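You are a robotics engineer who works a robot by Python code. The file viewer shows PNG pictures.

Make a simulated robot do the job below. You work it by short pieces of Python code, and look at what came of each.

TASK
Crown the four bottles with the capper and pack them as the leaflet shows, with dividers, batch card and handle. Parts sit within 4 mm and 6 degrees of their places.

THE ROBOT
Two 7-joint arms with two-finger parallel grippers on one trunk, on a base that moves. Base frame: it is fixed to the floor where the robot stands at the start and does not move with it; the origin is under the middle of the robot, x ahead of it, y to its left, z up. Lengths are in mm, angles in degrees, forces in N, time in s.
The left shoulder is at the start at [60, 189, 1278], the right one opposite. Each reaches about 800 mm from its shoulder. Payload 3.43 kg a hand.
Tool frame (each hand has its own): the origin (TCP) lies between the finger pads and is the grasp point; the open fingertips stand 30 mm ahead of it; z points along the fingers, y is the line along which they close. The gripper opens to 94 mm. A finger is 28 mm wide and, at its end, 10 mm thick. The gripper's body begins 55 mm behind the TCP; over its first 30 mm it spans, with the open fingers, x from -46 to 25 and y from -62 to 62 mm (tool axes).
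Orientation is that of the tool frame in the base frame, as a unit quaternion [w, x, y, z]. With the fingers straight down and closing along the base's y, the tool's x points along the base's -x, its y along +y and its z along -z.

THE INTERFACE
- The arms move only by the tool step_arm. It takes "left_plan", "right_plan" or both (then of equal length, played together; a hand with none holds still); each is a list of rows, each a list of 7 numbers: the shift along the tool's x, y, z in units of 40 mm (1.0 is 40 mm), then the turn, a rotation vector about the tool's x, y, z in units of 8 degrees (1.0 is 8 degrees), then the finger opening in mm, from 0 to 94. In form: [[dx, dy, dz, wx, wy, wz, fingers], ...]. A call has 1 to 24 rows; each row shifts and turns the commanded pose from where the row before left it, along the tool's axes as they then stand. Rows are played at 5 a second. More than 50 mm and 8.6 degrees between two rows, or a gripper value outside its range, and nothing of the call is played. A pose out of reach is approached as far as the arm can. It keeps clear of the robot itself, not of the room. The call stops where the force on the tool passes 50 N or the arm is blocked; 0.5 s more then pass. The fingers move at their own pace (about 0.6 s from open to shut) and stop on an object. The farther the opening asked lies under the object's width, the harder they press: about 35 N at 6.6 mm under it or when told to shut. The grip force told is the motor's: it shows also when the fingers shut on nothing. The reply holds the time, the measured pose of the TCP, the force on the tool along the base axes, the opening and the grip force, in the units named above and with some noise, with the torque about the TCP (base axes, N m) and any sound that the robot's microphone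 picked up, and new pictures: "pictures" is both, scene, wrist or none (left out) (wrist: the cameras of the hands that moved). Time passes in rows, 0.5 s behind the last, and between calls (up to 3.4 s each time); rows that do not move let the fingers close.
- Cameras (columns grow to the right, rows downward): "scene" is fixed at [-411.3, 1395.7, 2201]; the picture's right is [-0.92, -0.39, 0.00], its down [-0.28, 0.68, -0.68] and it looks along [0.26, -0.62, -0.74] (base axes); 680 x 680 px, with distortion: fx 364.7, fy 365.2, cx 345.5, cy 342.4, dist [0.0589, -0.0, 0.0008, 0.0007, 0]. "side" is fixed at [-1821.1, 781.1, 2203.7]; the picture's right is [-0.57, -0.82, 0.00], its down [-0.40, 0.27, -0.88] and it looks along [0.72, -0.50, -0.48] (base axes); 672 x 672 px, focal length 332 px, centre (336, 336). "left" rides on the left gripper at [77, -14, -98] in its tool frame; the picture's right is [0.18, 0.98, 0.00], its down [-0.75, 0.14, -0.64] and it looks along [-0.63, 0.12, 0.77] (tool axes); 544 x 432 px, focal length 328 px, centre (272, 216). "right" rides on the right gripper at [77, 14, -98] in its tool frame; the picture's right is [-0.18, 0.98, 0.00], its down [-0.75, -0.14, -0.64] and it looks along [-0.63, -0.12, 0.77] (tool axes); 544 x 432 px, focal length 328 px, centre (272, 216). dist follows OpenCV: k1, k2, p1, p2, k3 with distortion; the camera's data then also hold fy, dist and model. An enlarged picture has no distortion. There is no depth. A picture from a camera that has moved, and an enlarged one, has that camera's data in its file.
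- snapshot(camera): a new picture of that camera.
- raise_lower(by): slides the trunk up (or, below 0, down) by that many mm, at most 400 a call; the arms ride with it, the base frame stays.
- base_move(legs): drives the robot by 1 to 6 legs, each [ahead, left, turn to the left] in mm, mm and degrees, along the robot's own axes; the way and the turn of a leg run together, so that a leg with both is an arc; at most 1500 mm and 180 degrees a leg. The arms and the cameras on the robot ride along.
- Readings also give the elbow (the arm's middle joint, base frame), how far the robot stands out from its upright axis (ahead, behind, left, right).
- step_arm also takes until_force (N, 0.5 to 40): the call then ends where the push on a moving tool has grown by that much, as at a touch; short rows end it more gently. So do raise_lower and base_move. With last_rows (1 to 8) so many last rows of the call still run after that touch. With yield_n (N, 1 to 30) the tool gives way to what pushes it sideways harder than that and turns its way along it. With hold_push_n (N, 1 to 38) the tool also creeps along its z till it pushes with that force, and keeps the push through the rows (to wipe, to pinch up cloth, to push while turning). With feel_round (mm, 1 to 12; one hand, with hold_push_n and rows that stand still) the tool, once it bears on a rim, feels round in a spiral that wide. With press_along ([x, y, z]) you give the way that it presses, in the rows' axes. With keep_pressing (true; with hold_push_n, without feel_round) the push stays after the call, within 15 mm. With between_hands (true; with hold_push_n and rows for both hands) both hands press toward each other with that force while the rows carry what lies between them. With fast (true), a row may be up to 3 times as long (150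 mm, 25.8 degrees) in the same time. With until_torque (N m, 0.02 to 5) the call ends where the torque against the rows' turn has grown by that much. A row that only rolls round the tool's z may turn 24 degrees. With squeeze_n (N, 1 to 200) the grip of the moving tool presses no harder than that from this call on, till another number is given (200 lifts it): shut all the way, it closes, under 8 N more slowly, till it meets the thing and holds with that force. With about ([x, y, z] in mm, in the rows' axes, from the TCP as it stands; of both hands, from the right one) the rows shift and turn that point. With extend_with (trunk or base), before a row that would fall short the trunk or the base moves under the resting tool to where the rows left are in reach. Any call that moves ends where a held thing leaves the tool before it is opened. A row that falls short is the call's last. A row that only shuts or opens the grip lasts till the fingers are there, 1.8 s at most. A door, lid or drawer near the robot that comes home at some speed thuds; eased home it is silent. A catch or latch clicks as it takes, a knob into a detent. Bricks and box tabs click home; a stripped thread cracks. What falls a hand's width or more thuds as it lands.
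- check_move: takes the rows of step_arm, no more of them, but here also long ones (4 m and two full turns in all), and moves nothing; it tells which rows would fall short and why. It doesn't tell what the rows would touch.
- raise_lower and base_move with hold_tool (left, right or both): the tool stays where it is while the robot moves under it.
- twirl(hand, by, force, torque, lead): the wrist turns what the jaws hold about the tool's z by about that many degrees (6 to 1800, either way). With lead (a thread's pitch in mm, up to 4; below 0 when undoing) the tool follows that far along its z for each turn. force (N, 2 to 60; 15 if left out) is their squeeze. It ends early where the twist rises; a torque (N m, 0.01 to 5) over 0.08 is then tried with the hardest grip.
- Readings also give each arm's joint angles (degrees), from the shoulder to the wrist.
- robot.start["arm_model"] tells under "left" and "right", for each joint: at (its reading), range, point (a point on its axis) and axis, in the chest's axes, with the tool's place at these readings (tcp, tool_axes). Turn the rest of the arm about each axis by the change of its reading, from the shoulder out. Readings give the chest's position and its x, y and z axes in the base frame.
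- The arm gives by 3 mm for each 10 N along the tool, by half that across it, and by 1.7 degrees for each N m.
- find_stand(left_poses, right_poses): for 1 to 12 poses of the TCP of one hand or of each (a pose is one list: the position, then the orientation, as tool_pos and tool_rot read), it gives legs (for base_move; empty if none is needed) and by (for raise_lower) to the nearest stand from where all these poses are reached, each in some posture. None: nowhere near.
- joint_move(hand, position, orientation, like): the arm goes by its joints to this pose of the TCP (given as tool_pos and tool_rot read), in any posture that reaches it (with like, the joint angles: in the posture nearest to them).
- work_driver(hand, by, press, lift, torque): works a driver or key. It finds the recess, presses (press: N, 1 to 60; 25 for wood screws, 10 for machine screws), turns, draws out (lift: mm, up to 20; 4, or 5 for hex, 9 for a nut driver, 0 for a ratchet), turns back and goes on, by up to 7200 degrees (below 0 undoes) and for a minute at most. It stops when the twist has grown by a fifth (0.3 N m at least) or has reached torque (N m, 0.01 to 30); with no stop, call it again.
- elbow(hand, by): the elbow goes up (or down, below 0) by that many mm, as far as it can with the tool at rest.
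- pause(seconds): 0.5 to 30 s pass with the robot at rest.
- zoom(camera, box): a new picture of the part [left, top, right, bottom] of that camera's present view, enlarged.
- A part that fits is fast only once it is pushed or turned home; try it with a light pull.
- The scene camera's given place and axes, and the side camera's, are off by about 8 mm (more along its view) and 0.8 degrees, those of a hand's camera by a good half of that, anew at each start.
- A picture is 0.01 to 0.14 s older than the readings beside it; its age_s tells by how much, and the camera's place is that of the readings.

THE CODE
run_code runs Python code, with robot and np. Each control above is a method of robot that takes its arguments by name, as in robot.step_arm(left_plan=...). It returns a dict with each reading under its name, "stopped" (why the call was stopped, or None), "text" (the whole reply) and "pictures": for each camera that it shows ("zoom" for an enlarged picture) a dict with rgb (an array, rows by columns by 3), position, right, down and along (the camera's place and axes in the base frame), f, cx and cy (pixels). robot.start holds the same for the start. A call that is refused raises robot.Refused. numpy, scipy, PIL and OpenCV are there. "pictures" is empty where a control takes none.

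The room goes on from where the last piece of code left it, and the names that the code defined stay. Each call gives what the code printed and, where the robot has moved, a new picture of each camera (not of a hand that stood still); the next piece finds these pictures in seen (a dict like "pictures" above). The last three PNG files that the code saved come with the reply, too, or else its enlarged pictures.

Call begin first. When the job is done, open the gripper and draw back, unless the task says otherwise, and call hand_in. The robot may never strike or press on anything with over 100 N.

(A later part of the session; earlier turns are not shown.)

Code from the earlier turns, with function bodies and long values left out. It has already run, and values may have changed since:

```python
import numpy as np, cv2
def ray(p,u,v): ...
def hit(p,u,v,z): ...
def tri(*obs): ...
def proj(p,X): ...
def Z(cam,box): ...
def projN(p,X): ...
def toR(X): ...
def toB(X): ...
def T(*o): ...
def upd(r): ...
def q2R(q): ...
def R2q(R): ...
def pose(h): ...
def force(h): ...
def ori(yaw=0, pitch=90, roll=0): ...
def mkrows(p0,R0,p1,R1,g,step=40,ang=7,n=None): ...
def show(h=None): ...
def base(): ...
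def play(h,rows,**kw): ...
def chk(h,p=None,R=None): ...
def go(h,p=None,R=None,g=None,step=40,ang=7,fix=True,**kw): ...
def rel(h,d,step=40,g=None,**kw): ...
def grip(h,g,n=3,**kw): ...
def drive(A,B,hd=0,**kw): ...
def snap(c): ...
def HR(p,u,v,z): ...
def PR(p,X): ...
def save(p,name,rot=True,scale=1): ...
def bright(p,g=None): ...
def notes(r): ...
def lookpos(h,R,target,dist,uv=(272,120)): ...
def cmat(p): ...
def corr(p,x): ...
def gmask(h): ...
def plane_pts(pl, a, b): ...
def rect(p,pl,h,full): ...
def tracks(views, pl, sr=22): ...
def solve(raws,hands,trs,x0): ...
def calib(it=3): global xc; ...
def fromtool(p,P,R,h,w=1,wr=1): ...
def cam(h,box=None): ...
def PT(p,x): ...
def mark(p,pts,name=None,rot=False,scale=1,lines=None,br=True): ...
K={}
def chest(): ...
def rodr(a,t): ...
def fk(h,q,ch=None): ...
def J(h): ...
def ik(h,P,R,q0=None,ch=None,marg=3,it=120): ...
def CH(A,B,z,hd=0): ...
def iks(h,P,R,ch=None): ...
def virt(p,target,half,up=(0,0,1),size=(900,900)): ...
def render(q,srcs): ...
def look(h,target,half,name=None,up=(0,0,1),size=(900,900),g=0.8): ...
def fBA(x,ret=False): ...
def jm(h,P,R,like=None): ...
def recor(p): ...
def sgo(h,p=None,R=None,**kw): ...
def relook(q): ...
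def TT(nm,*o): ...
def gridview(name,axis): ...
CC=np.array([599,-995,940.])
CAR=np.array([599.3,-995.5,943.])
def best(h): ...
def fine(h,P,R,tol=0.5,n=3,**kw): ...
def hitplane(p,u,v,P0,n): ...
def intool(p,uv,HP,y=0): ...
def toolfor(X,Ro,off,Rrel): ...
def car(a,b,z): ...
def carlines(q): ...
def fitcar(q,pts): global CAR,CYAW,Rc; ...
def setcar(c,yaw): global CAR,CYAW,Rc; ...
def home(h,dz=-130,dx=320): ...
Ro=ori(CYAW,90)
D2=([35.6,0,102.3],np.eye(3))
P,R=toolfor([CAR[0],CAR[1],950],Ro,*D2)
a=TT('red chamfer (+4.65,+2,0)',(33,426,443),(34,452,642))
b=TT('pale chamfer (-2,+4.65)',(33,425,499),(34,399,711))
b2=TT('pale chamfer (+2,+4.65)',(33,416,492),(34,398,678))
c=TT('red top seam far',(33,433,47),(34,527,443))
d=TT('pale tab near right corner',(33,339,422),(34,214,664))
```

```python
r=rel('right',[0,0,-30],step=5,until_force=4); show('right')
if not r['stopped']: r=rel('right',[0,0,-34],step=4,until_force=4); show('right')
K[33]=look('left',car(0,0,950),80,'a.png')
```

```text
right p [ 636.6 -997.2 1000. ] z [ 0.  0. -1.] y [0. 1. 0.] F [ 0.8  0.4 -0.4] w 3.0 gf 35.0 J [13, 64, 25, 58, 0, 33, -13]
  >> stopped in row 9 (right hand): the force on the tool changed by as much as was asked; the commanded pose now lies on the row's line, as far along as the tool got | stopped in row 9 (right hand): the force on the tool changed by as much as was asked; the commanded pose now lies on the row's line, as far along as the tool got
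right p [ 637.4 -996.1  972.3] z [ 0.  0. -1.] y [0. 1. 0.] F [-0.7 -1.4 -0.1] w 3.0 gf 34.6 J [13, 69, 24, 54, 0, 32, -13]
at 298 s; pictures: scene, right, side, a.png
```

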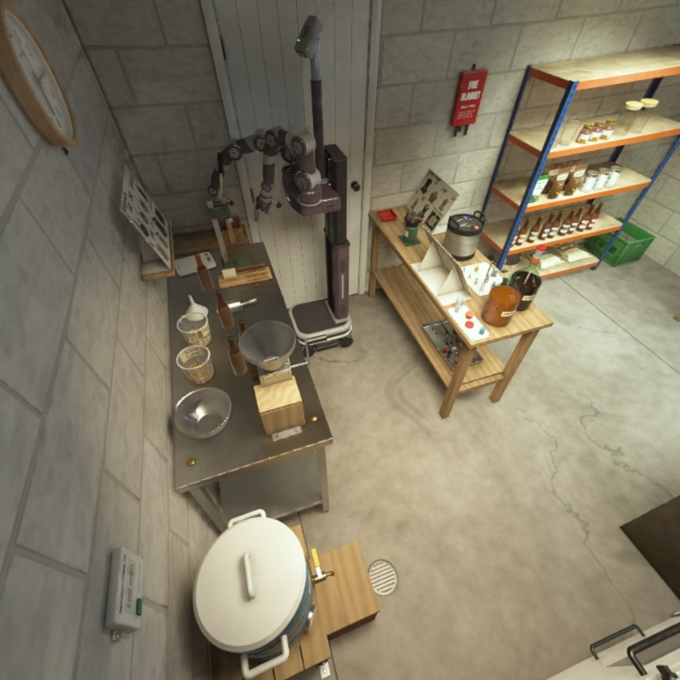

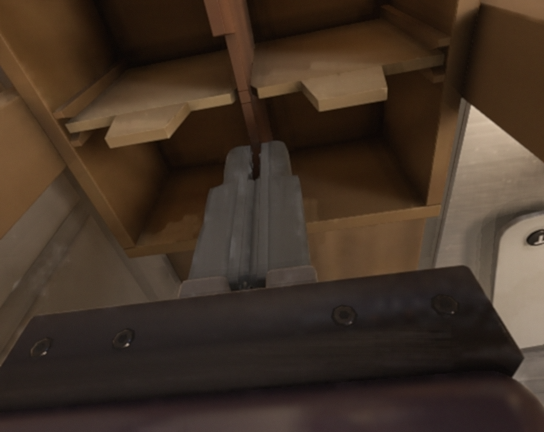

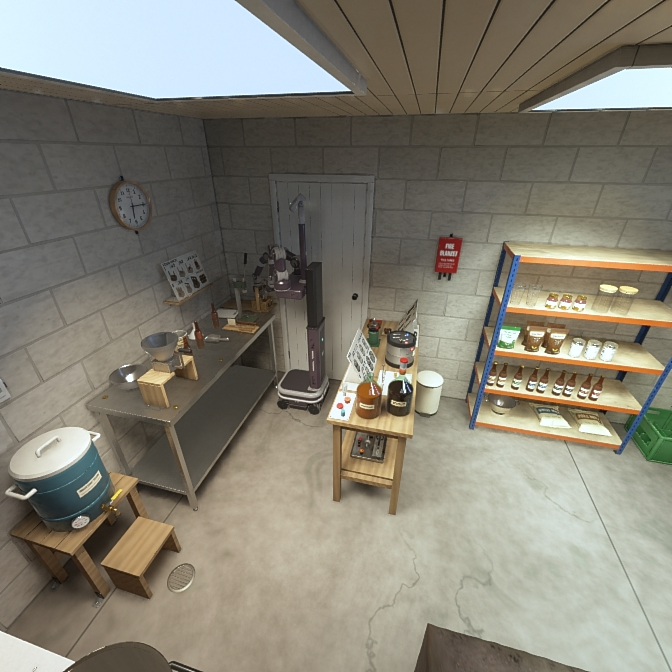

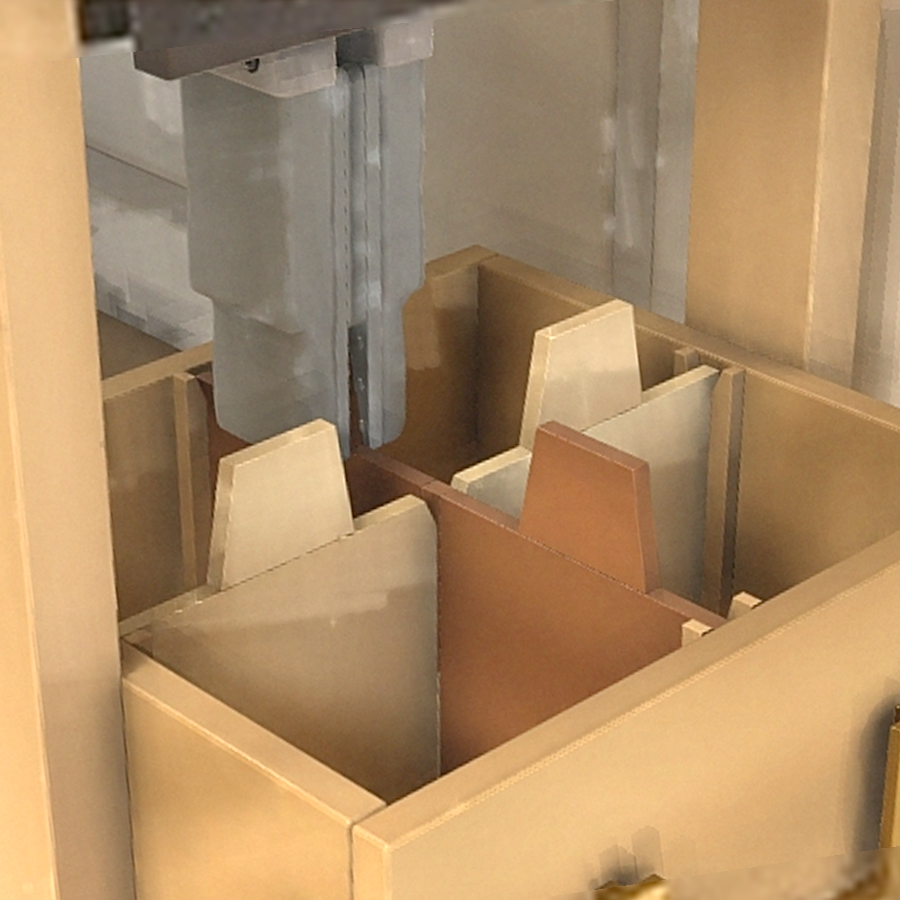

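```python
grip('right',20,4)
r=rel('right',[0,0,200],step=20,until_force=5); show('right')
sgo('left',[400,-680,1150],ori(-25,80),fix=False); home('left')
sgo('right',[520,-970,1190],ori(-5,90),g=94)
K[35]=look('right',CC,115,'a.png',up=(1,0,0)); mark(K[35],[],'a.png',lines=carlines(K[35]),br=False)
R=ori(50,45); P=np.array([470,-880,1280.]); print(chk('right',P,R)['text'])
```

```text
right p [ 634.7 -995.8 1171.2] z [ 0.    0.01 -1.  ] y [0.01 1.   0.01] F [0.8 0.3 1.1] w 20.0 gf 0.0 J [13, 40, 23, 72, 0, 46, -13]
left p [ 432.1 -509.9 1244.7] z [-0.   -0.01 -1.  ] y [-0.    1.   -0.01] F [ 0.6  0.  -0.1] w 94.1 gf 0.0 J [1, 6, 12, 132, 1, 29, -1]
every row is in reach
at 313 s; pictures: scene, right, left, side, a.png
```

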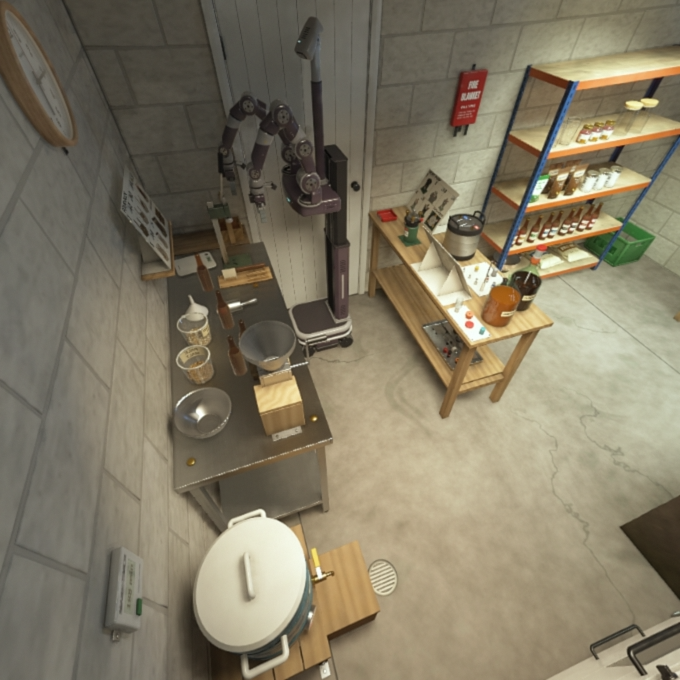

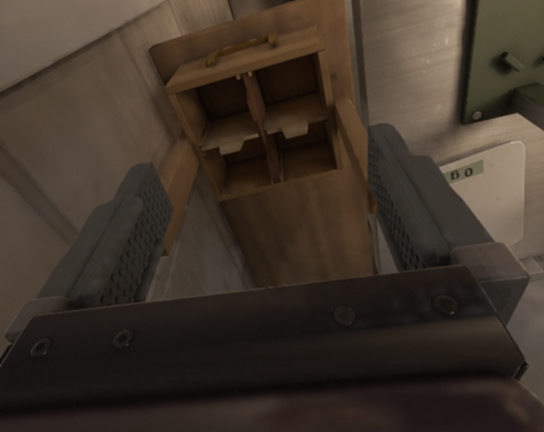

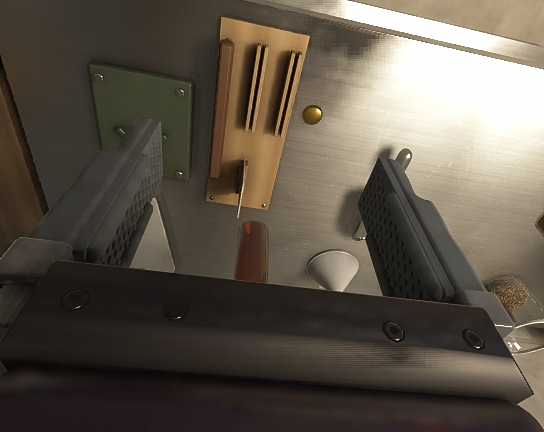

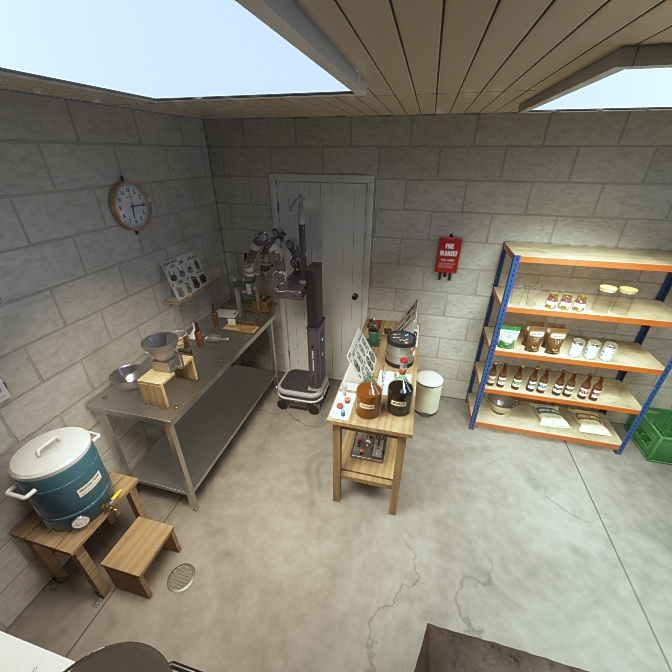

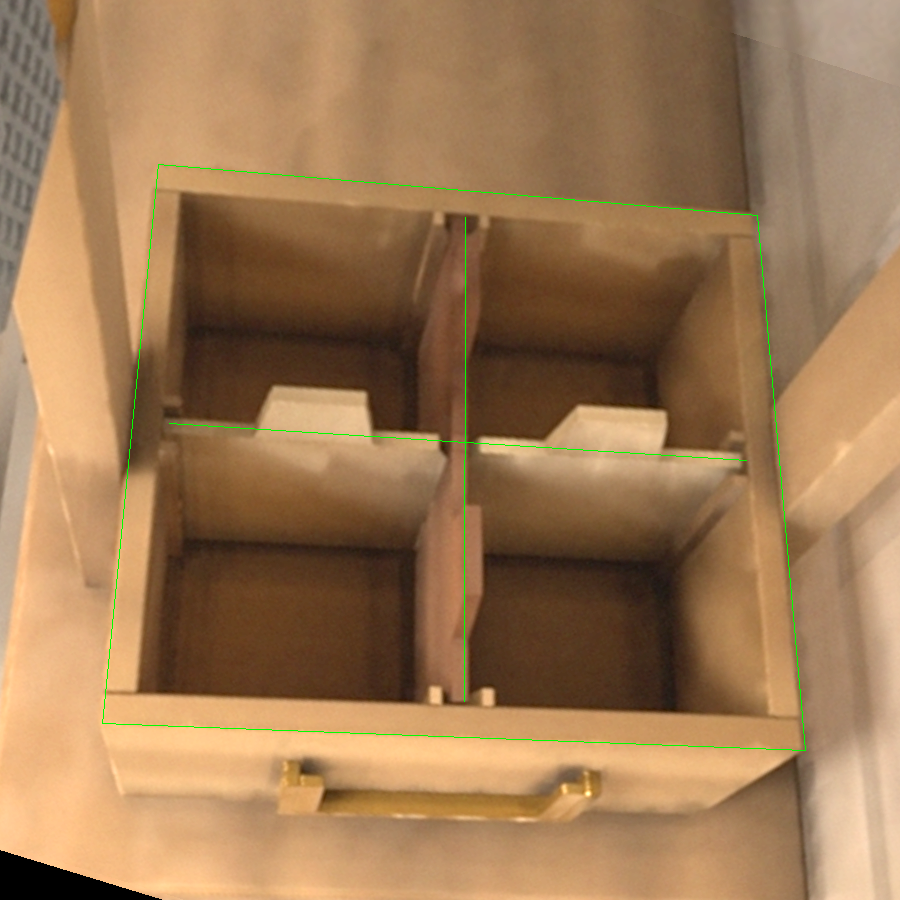

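```python
setcar([599.8,-997.3],-0.35)
sgo('right',[480,-900,1260],ori(10,75),fix=False); sgo('right',P,R); show('right')
K[36]=look('right',[600,-700,1200],110,'a.png')
sgo('right',[470,-880,1400],ori(48,38)); show('right')
K[37]=look('right',[580,-710,1330],170,'b.png')
```

```text
right p [ 470.7 -880.4 1280.4] z [ 0.45  0.54 -0.71] y [-0.77  0.64  0.  ] F [ 0.9 -0.5 -0.8] w 93.6 gf 0.1 J [26, -12, 43, 122, 76, 45, -141]
Traceback (most recent call last):
  File "code55", line 5, in <module>
    sgo('right',[470,-880,1400],ori(48,38)); show('right')
    ~~~^^^^^^^^^^^^^^^^^^^^^^^^^^^^^^^^^^^^
  File "code26", line 4, in sgo
    if 'every row' not in t: raise RuntimeError(t)
                             ^^^^^^^^^^^^^^^^^^^^^
RuntimeError: right hand would fall short: row 8 (row 8: joint 4, 6 at its end (1 is at the shoulder); short by 6.0 mm and 0.0 degrees; another posture of the arm reaches the last pose; with extend_with the robot looks for a place from which the rows are in reach)
at 318 s; pictures: scene, right, side, a.png
```

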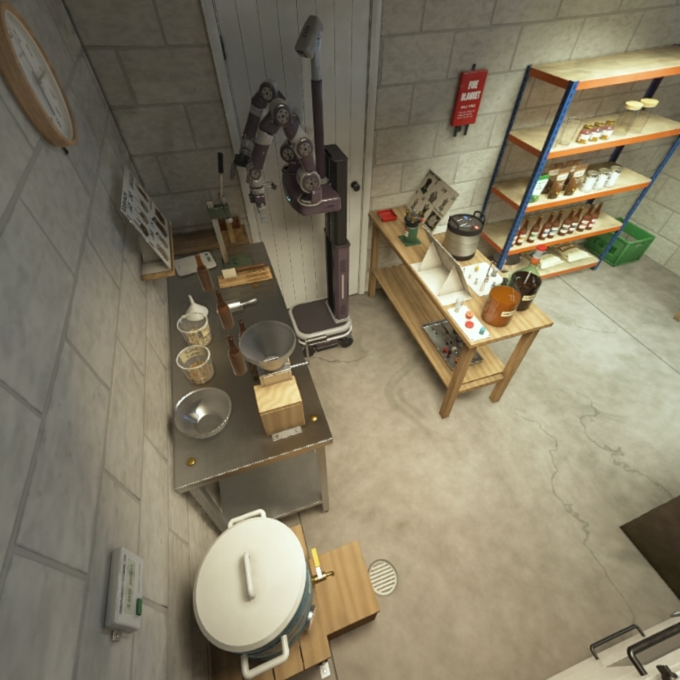

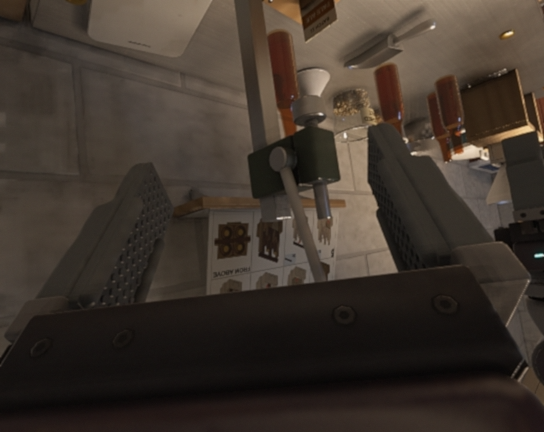

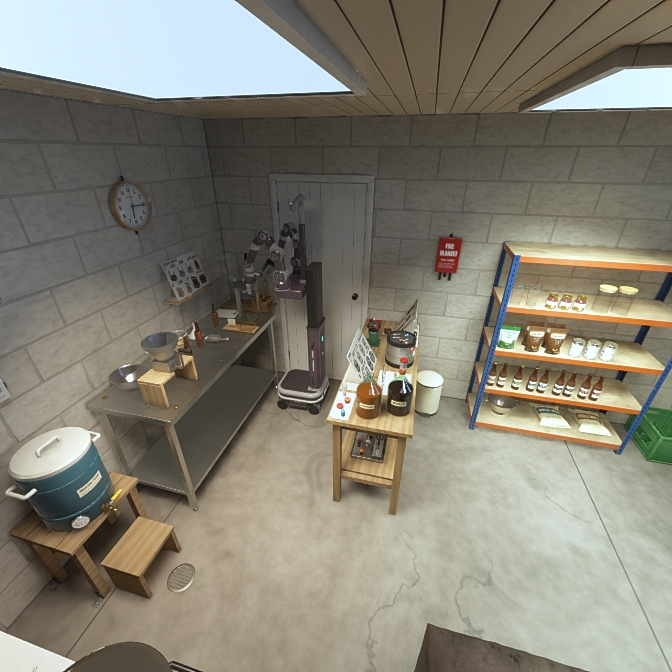

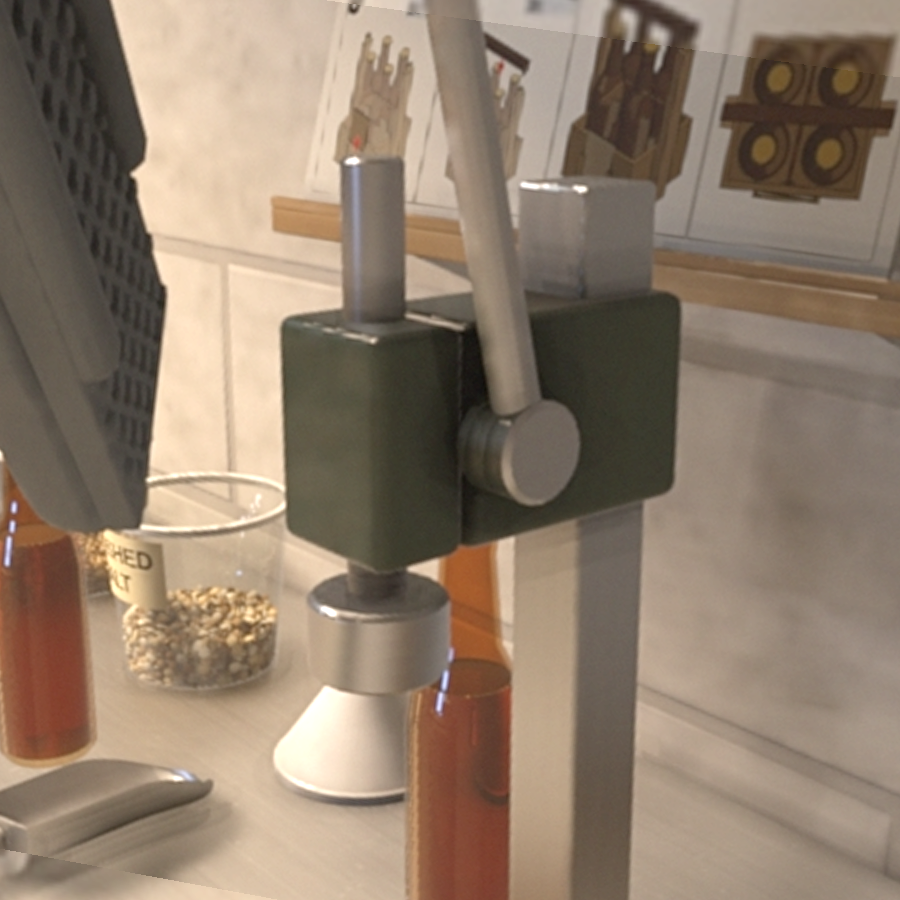

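```python
sgo('right',[480,-890,1385],ori(42,38)); show('right')
K[37]=look('right',[560,-712,1340],170,'a.png')
sgo('right',[440,-860,1330],ori(25,50),fix=False)
drive(-20,-560,0); show()
```

```text
right p [ 480.4 -890.4 1384.5] z [ 0.59  0.53 -0.61] y [-0.67  0.74 -0.  ] F [ 0.5 -0.3 -0.1] w 93.6 gf 0.1 J [30, -15, 22, 131, 74, 52, -126]
Traceback (most recent call last):
  File "code56", line 4, in <module>
    sgo('right',[440,-860,1330],ori(25,50),fix=False)
    ~~~^^^^^^^^^^^^^^^^^^^^^^^^^^^^^^^^^^^^^^^^^^^^^^
  File "code26", line 4, in sgo
    if 'every row' not in t: raise RuntimeError(t)
                             ^^^^^^^^^^^^^^^^^^^^^
RuntimeError: right hand would fall short: row 7, 8 (row 7: joint 2, 4 at its end (1 is at the shoulder); short by 10.0 mm and 3.0 degrees; the last pose is in reach with the trunk moved by -150.0 mm; with extend_with the robot looks for a place from which the rows are in reach)
at 320 s; pictures: scene, right, side, a.png
```

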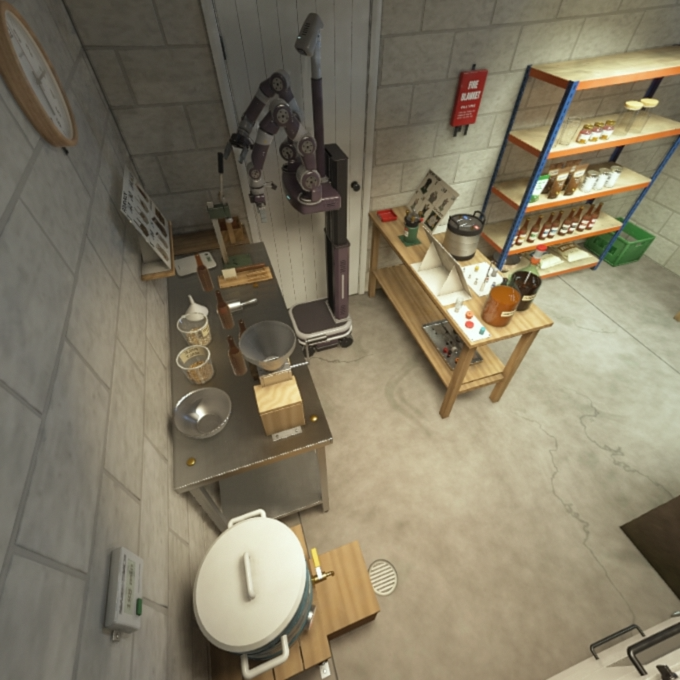

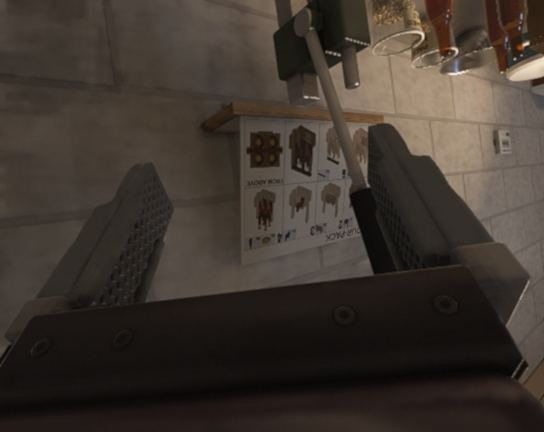

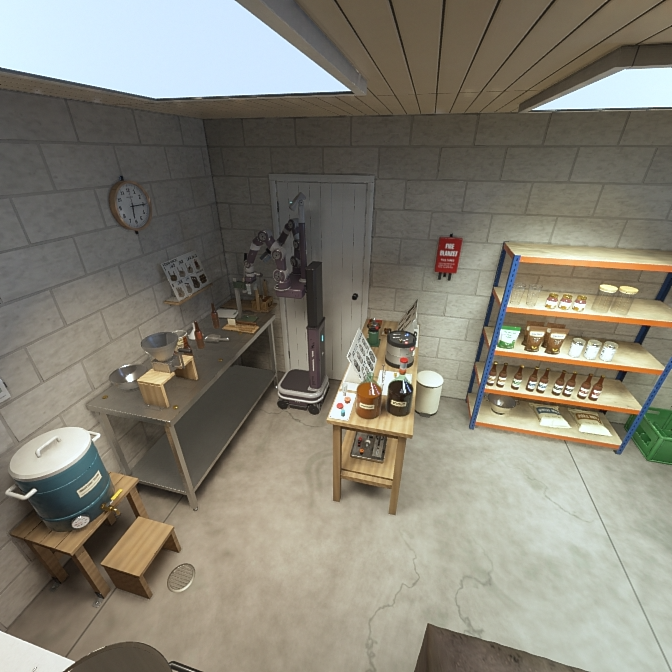

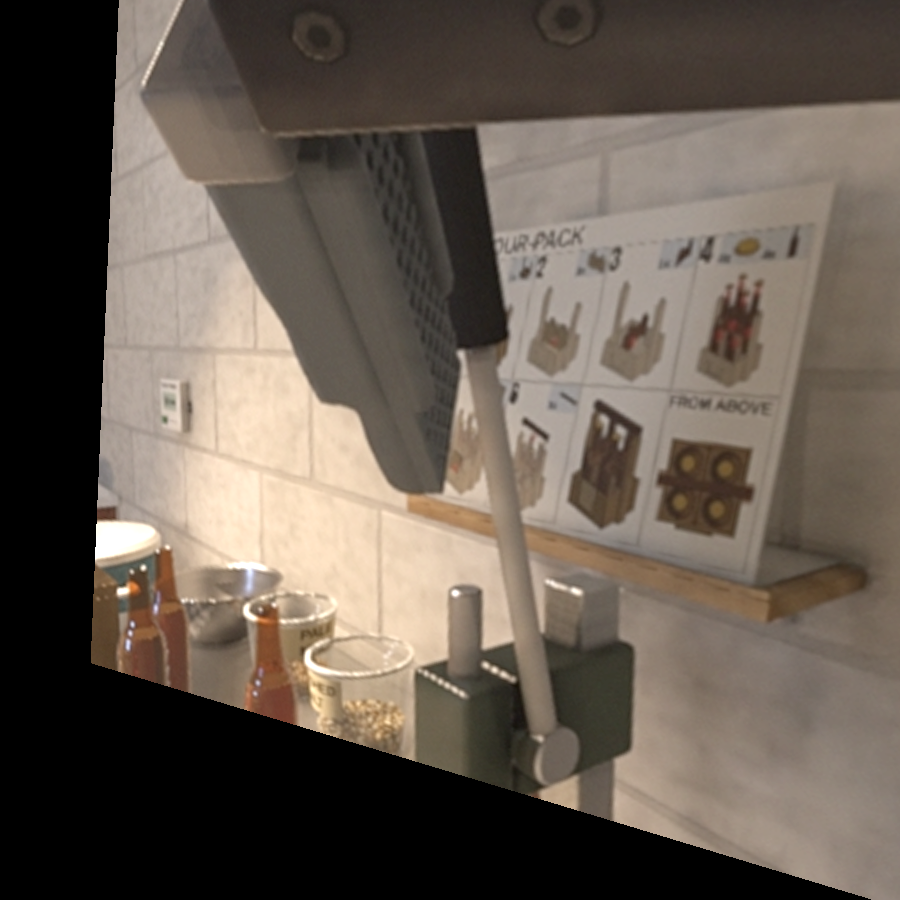

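```python
drive(-30,-700,0)
sgo('right',[370,-890,1290],ori(10,70),fix=False); home('right')
sgo('left',[430,-570,1390],ori(-35,32)); show('left')
K[38]=look('left',[560,-712,1340],170,'a.png')
TT('ram top',(7,445,114),(36,372,160),(37,465,590))
TT('bell top edge ctr',(7,442,682),(36,378,600),(4,492,138))
TT('hub face',(36,541,452),(37,556,755))
```

```text
base [ -32.45 -698.09] 0.3999999999999986 chest z 1383.1 trunk [-956.0, 34.0] t 321.7
left p [ 429.8 -570.3 1389.5] z [ 0.7  -0.49 -0.53] y [0.57 0.82 0.  ] F [-0.3 -0.4 -0.7] w 94.1 gf 0.0 J [9, -10, 26, 121, 100, 36, -129]
ram top [ 596.4 -674.4 1268.6] [0.3 0.3 0.5]
bell top edge ctr [ 596.  -675.1 1154.3] [0.7 0.3 0.8]
hub face [ 619.2 -711.6 1198.5] [0.3 0.3]
at 330 s; pictures: scene, right, left, side, a.png
```

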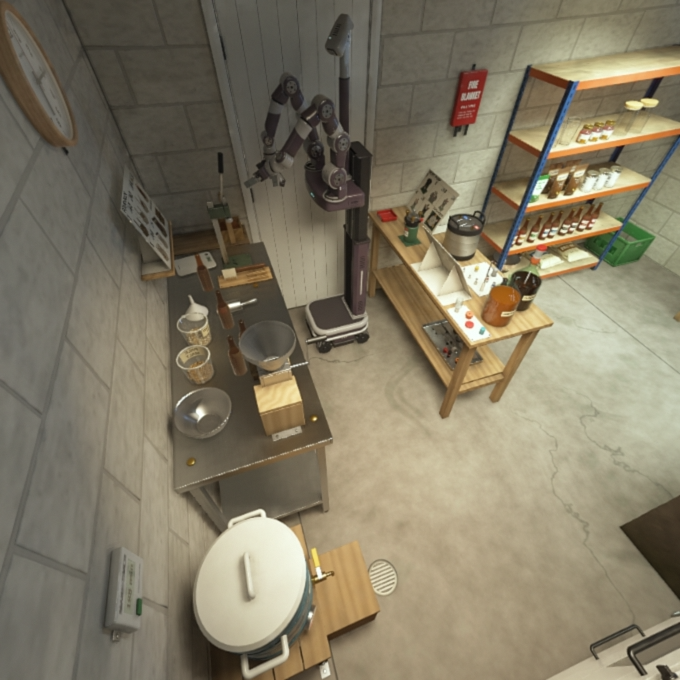

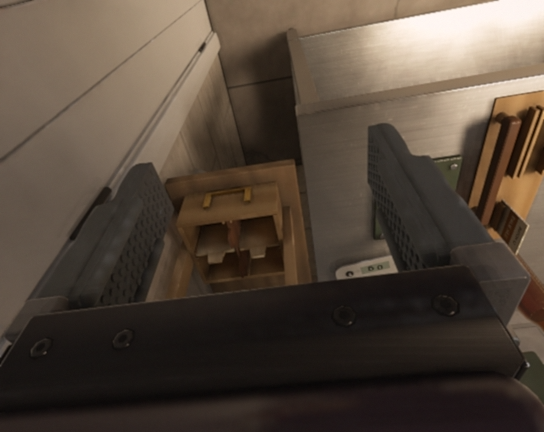

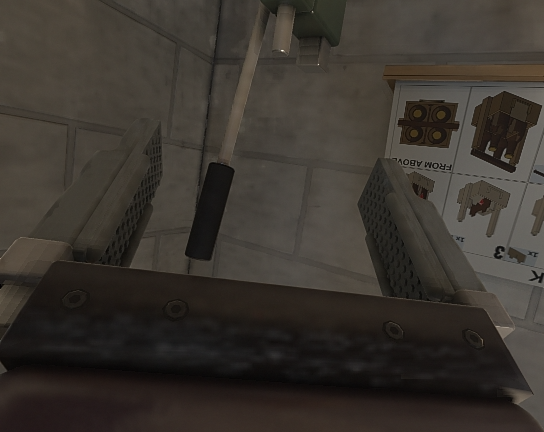

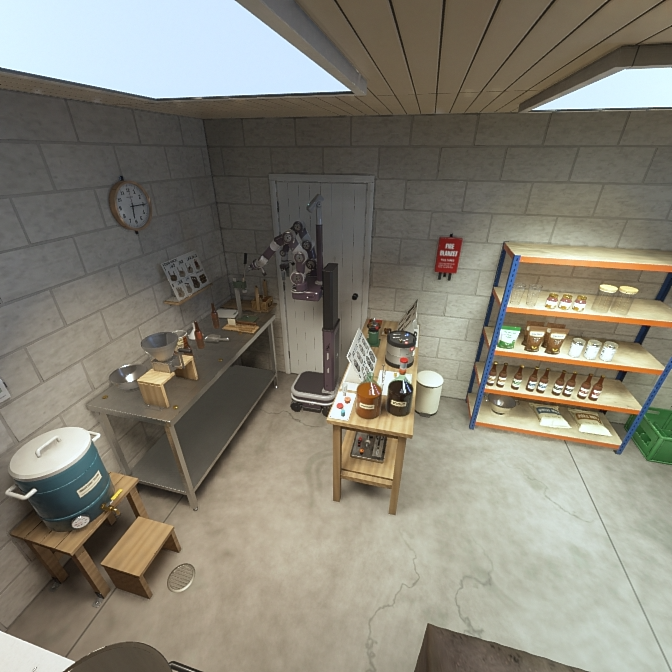

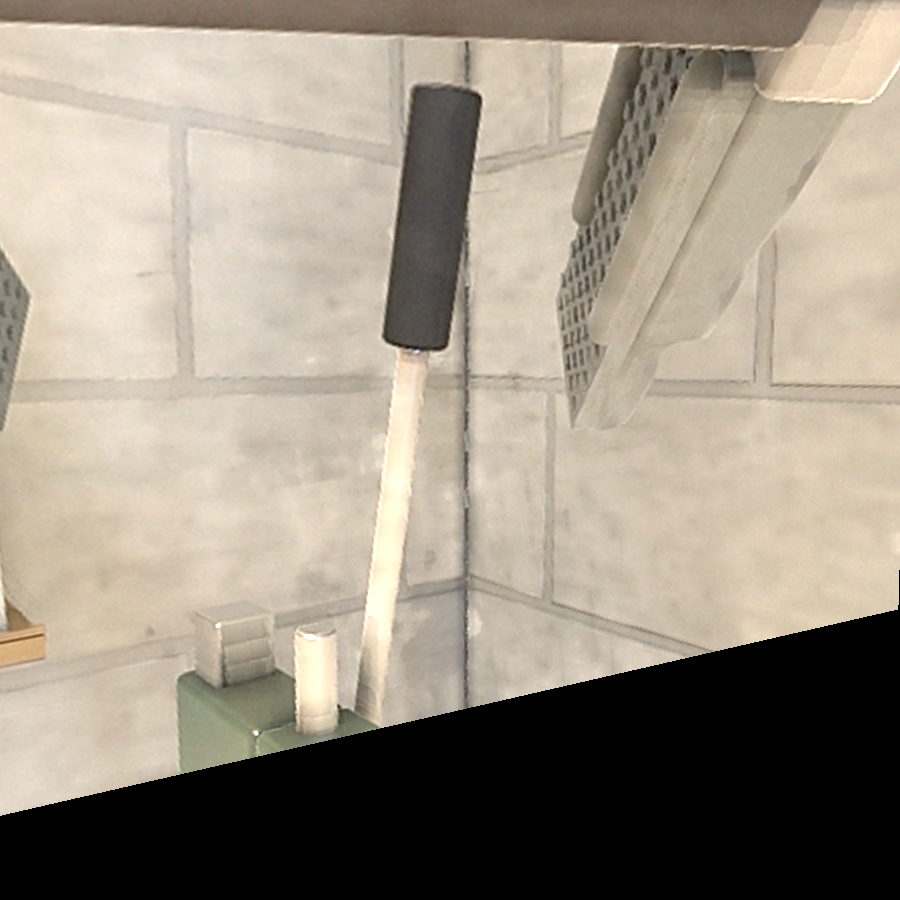

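```python
hb=TT('handle bottom',(38,415,346),(37,482,338))
TT('ram top',(7,445,114),(36,372,160),(37,465,590),(38,316,630))
nB=np.array([0,1.,0])
print('handle top',hitplane(K[38],447,92,hb,nB))
for k,uv in [(36,(452,3)),(36,(516,400)),(37,(541,725)),(37,(510,530)),(38,(370,710))]: print(k,hitplane(K[k],*uv,hb,nB))
print('handle dia',np.linalg.norm(toR(ray(K[38],399,200)[1]-ray(K[38],465,208)[1]))*np.linalg.norm(hb-toR(K[38]['position'])))
ax=np.array([596.2,-674.8,0])
def onaxis(q,u,v,ax):
    o,d=ray(q,u,v); o=toR(o); d=toR(d); t=((ax-o)[:2]@d[:2])/(d[:2]@d[:2]); return o+t*d
print('bell sides',onaxis(K[7],351,778,ax),onaxis(K[7],534,780,ax),onaxis(K[36],311,662,ax),onaxis(K[36],446,664,ax))
for k,pts in [(5,[(357,572),(480,541),(352,735),(318,632)]),(12,[(690,259),(768,271),(624,335),(636,287)]),(14,[(716,354),(773,298)])]:
    print(k,[HR(K[k],*p,871).round(1).tolist() for p in pts])
TT('V left near top',(10,262,270),(12,615,320),(14,712,325),(5,334,708))
TT('V left far top',(10,208,237),(12,627,266),(14,762,273),(5,296,620))
TT('V right near top',(10,252,137),(12,770,241),(5,474,502))
TT('V right far top',(10,203,176),(12,692,233),(5,356,527))
TT('col corner',(5,196,607),(12,586,236),(14,741,237))
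```

```text
handle bottom [ 577.6 -709.1 1380.5] [1.4 1.4]
ram top [ 596.5 -674.3 1268.6] [0.4 0.3 0.4 0.2]
handle top [ 558.16 -709.06 1469.  ]
36 [ 592.92 -709.06 1304.27]
36 [ 613.37 -709.06 1212.15]
37 [ 611.74 -709.06 1213.79]
37 [ 592.74 -709.06 1303.88]
38 [ 610.94 -709.06 1221.62]
handle dia 24.806778415970694
bell sides [ 612.37 -664.9  1133.52] [ 579.15 -682.86 1133.28] [ 581.47 -664.73 1137.5 ] [ 610.06 -686.44 1136.11]
5 [[628.7, -688.4, 871.0], [607.5, -709.2, 871.0], [608.3, -644.0, 871.0], [628.3, -667.9, 871.0]]
12 [[628.7, -688.9, 871.0], [608.7, -708.8, 871.0], [610.8, -645.2, 871.0], [627.5, -663.3, 871.0]]
14 [[610.9, -642.5, 871.0], [631.4, -664.6, 871.0]]
V left near top [ 610.3 -639.5  882.8] [0.3 0.7 0.6 0.3]
V left far top [ 628.3 -658.   883.6] [0.7 0.4 0.9 0.3]
V right near top [ 609.7 -707.5  883.7] [1.  1.1 1.2]
V right far top [ 628.8 -687.8  884.3] [0.4 0.5 0.9]
col corner [ 653.9 -659.8  876. ] [0.3 0.7 0.4]
at 330 s; pictures: none, as the robot has not moved
```

```python
BELL=np.array([596.3,-674.6,1135.]); PIV=np.array([617,-708,1198.5])
sgo('left',[400,-520,1300],ori(-15,60),fix=False); home('left')
drive(60,-560,0)
sgo('left',[590,-420,1190],ori(-15,65)); show('left')
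K[40]=look('left',[815,-480,1000],170,'a.png')
sgo('left',[600,-300,1190],ori(-10,65)); show('left')
K[41]=look('left',[815,-480,1000],170,'b.png')
K[42]=look('left',[745,-140,1000],170,'c.png')
```

```text
base [  60.56 -561.02] -0.20000000000000284 chest z 1368.7 trunk [-941.0, 49.0] t 336.9
left p [ 588.4 -419.  1191. ] z [ 0.41 -0.1  -0.91] y [0.26 0.97 0.  ] F [-0.3 -0.3  0.3] w 94.1 gf 0.0 J [-4, 30, 16, 105, 47, 6, -57]
left p [ 598.  -299.5 1190.3] z [ 0.42 -0.08 -0.9 ] y [0.18 0.98 0.  ] F [ 0.8  0.3 -0.5] w 94.1 gf 0.1 J [13, 28, 24, 95, 48, 13, -68]
at 342 s; pictures: scene, right, left, side, a.png, b.png, c.png
```

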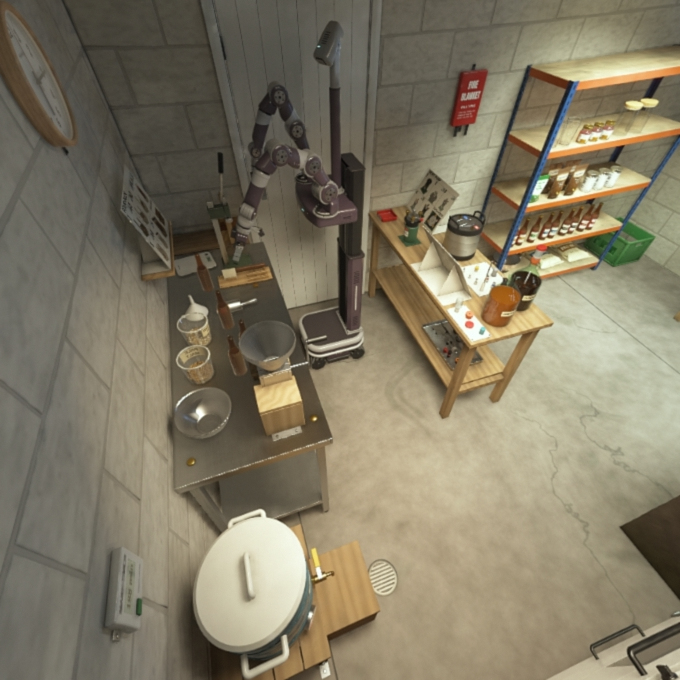

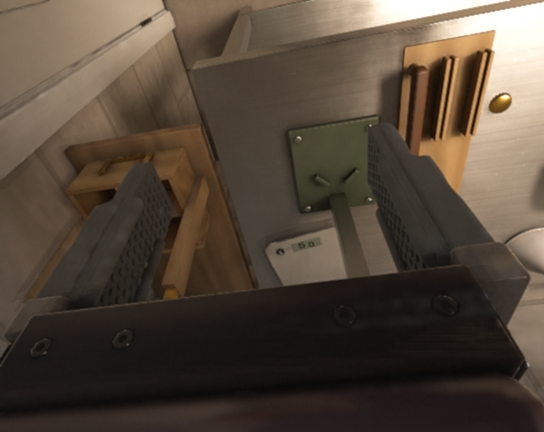

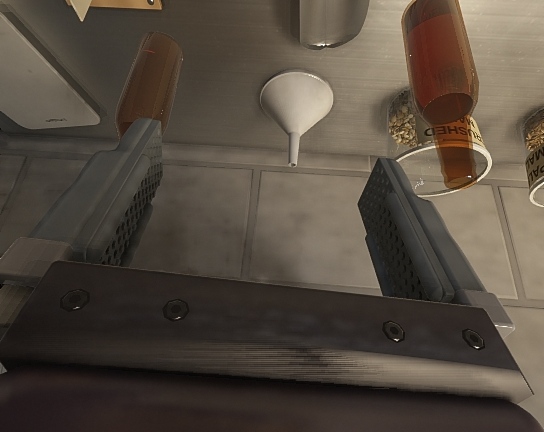

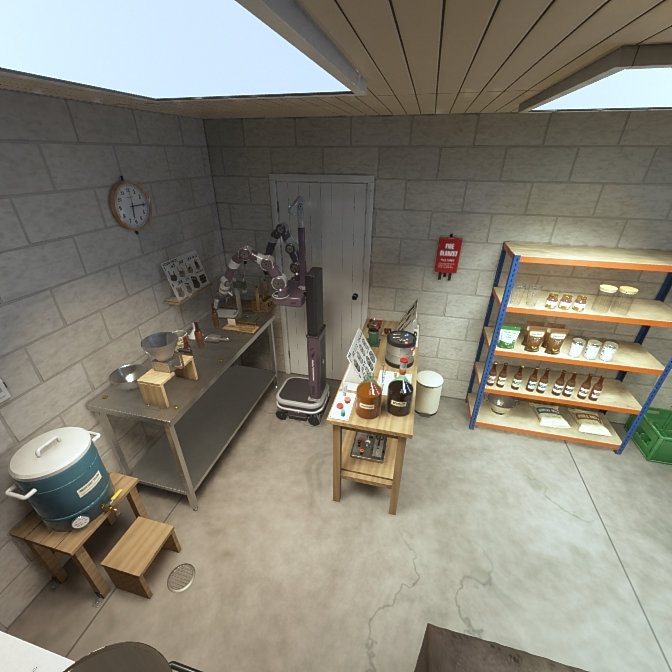

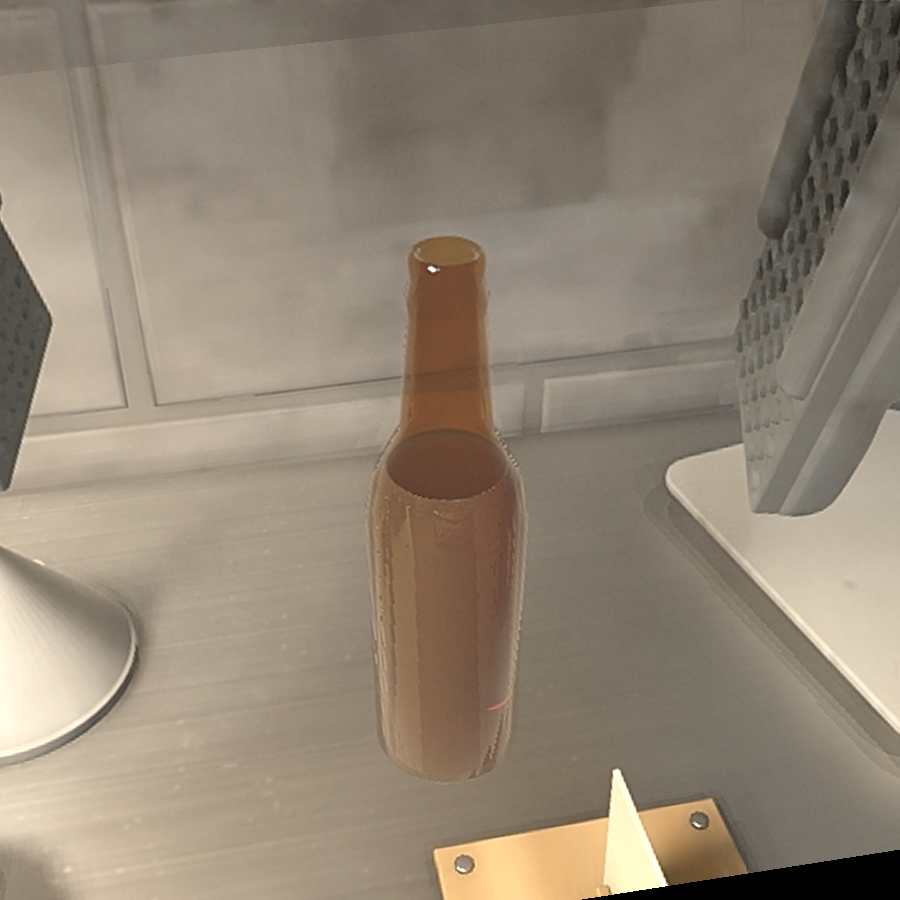

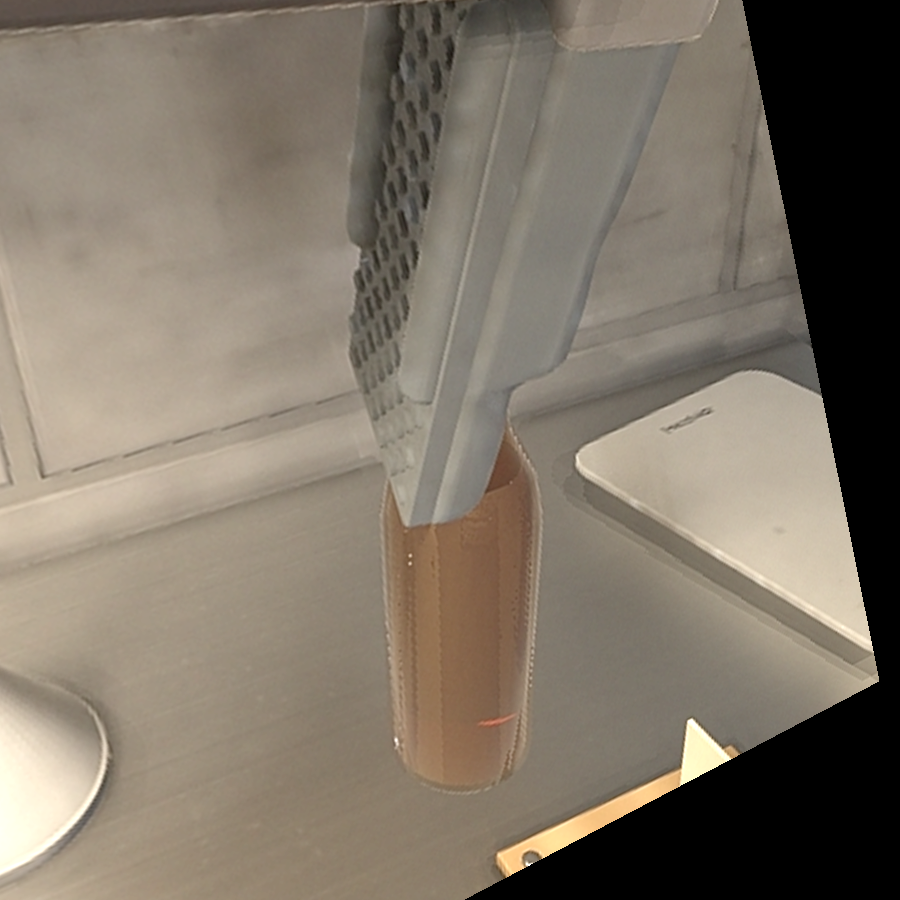

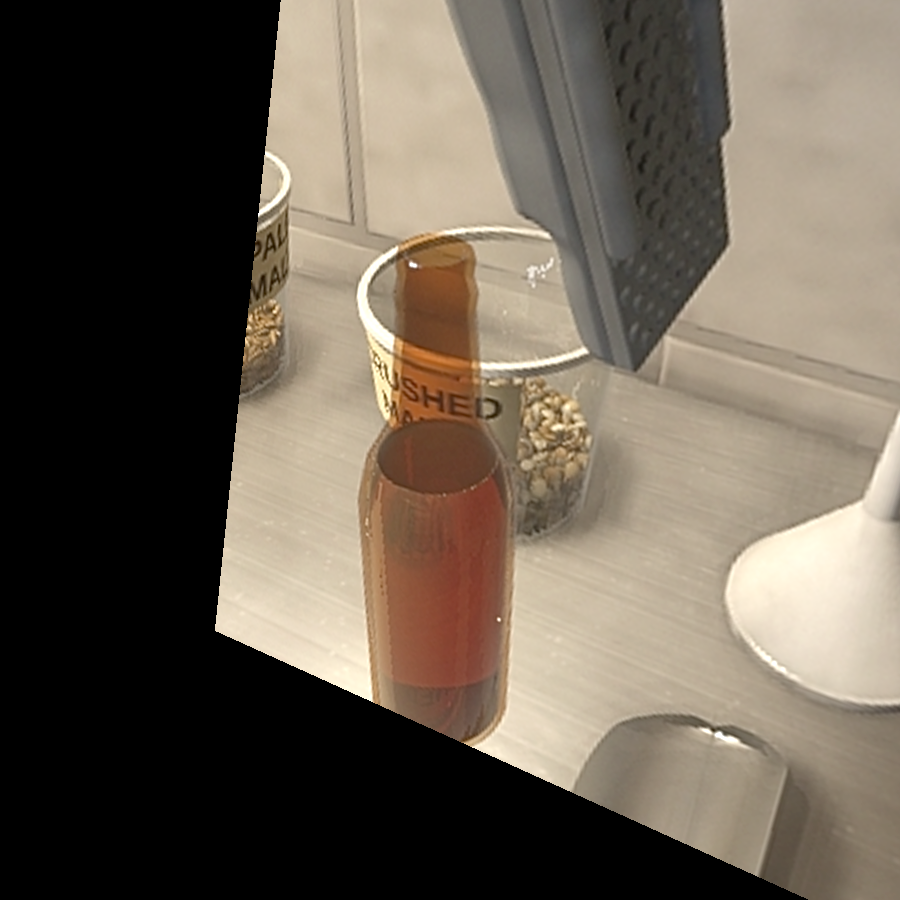

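```python
def review(q,target,half,name=None,up=(0,0,1)):
    n=virt(q['src'][0],target,half,up); render(n,q['src'][:1]); n['rgb']=bright(n); n['src']=q['src'][:1]
    if name: save(n,name,False)
    return n
sgo('left',[720,-300,1170],ori(-62,62)); show('left')
K[43]=look('left',[815,-480,1000],170,'a.png')
sgo('left',[560,-300,1200],ori(-20,70),fix=False); home('left'); drive(60,-330,0)
sgo('left',[560,-60,1170],ori(-28,62)); show('left')
K[44]=look('left',[745,-138,1000],170,'b.png')
```

```text
Traceback (most recent call last):
  File "code60", line 6, in <module>
    sgo('left',[720,-300,1170],ori(-62,62)); show('left')
    ~~~^^^^^^^^^^^^^^^^^^^^^^^^^^^^^^^^^^^^
  File "code26", line 4, in sgo
    if 'every row' not in t: raise RuntimeError(t)
                             ^^^^^^^^^^^^^^^^^^^^^
RuntimeError: left hand would fall short: row 8 (row 8: joint 6 at its end (1 is at the shoulder); short by 10.0 mm and 3.0 degrees; another posture of the arm reaches the last pose; with extend_with the robot looks for a place from which the rows are in reach)
at 342 s; pictures: scene, side
```

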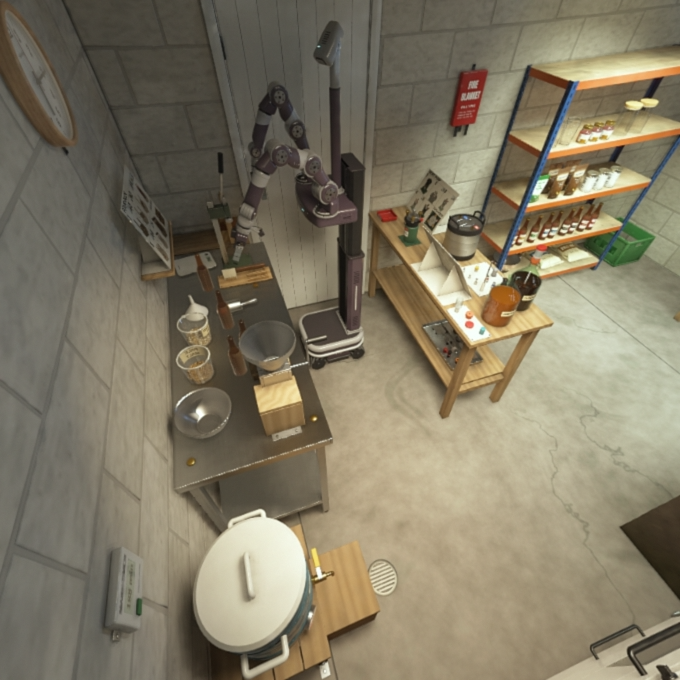

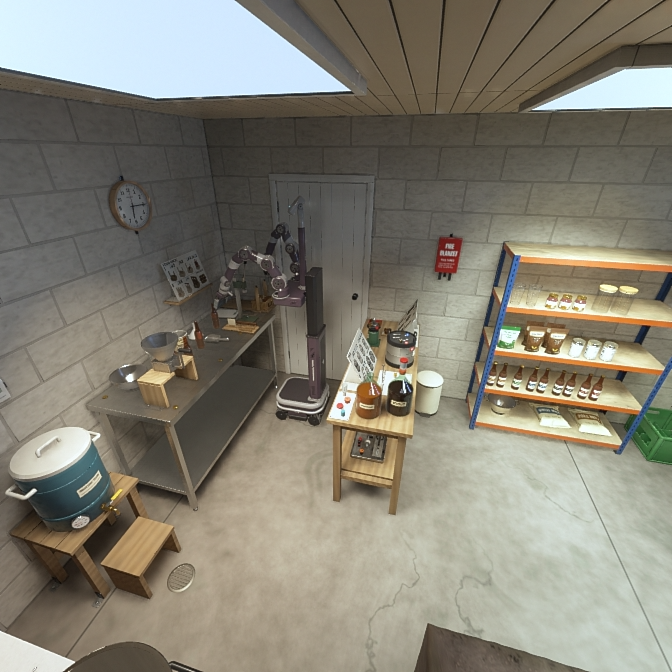

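```python
sgo('left',[660,-300,1150],ori(-52,62)); show('left')
K[43]=look('left',[815,-480,1000],170,'a.png')
sgo('left',[520,-320,1200],ori(-20,80),fix=False); home('left'); drive(60,-330,0)
sgo('left',[560,-60,1170],ori(-28,62)); show('left')
K[44]=look('left',[745,-138,1000],170,'b.png')
```

```text
left p [ 660.5 -300.7 1148.9] z [ 0.3  -0.37 -0.88] y [0.79 0.62 0.01] F [ 0.1 -0.1  0.5] w 94.1 gf 0.2 J [17, 49, 21, 65, 42, 41, -100]
base [  63.51 -330.88] -0.3999999999999986 chest z 1376.3 trunk [-949.0, 41.0] t 350.2
left p [ 558.9  -60.6 1169.6] z [ 0.42 -0.22 -0.88] y [ 0.47  0.88 -0.  ] F [1.1 0.1 0.6] w 94.1 gf 0.1 J [20, 12, 57, 78, 58, 24, -100]
at 353 s; pictures: scene, right, left, side, a.png, b.png
```

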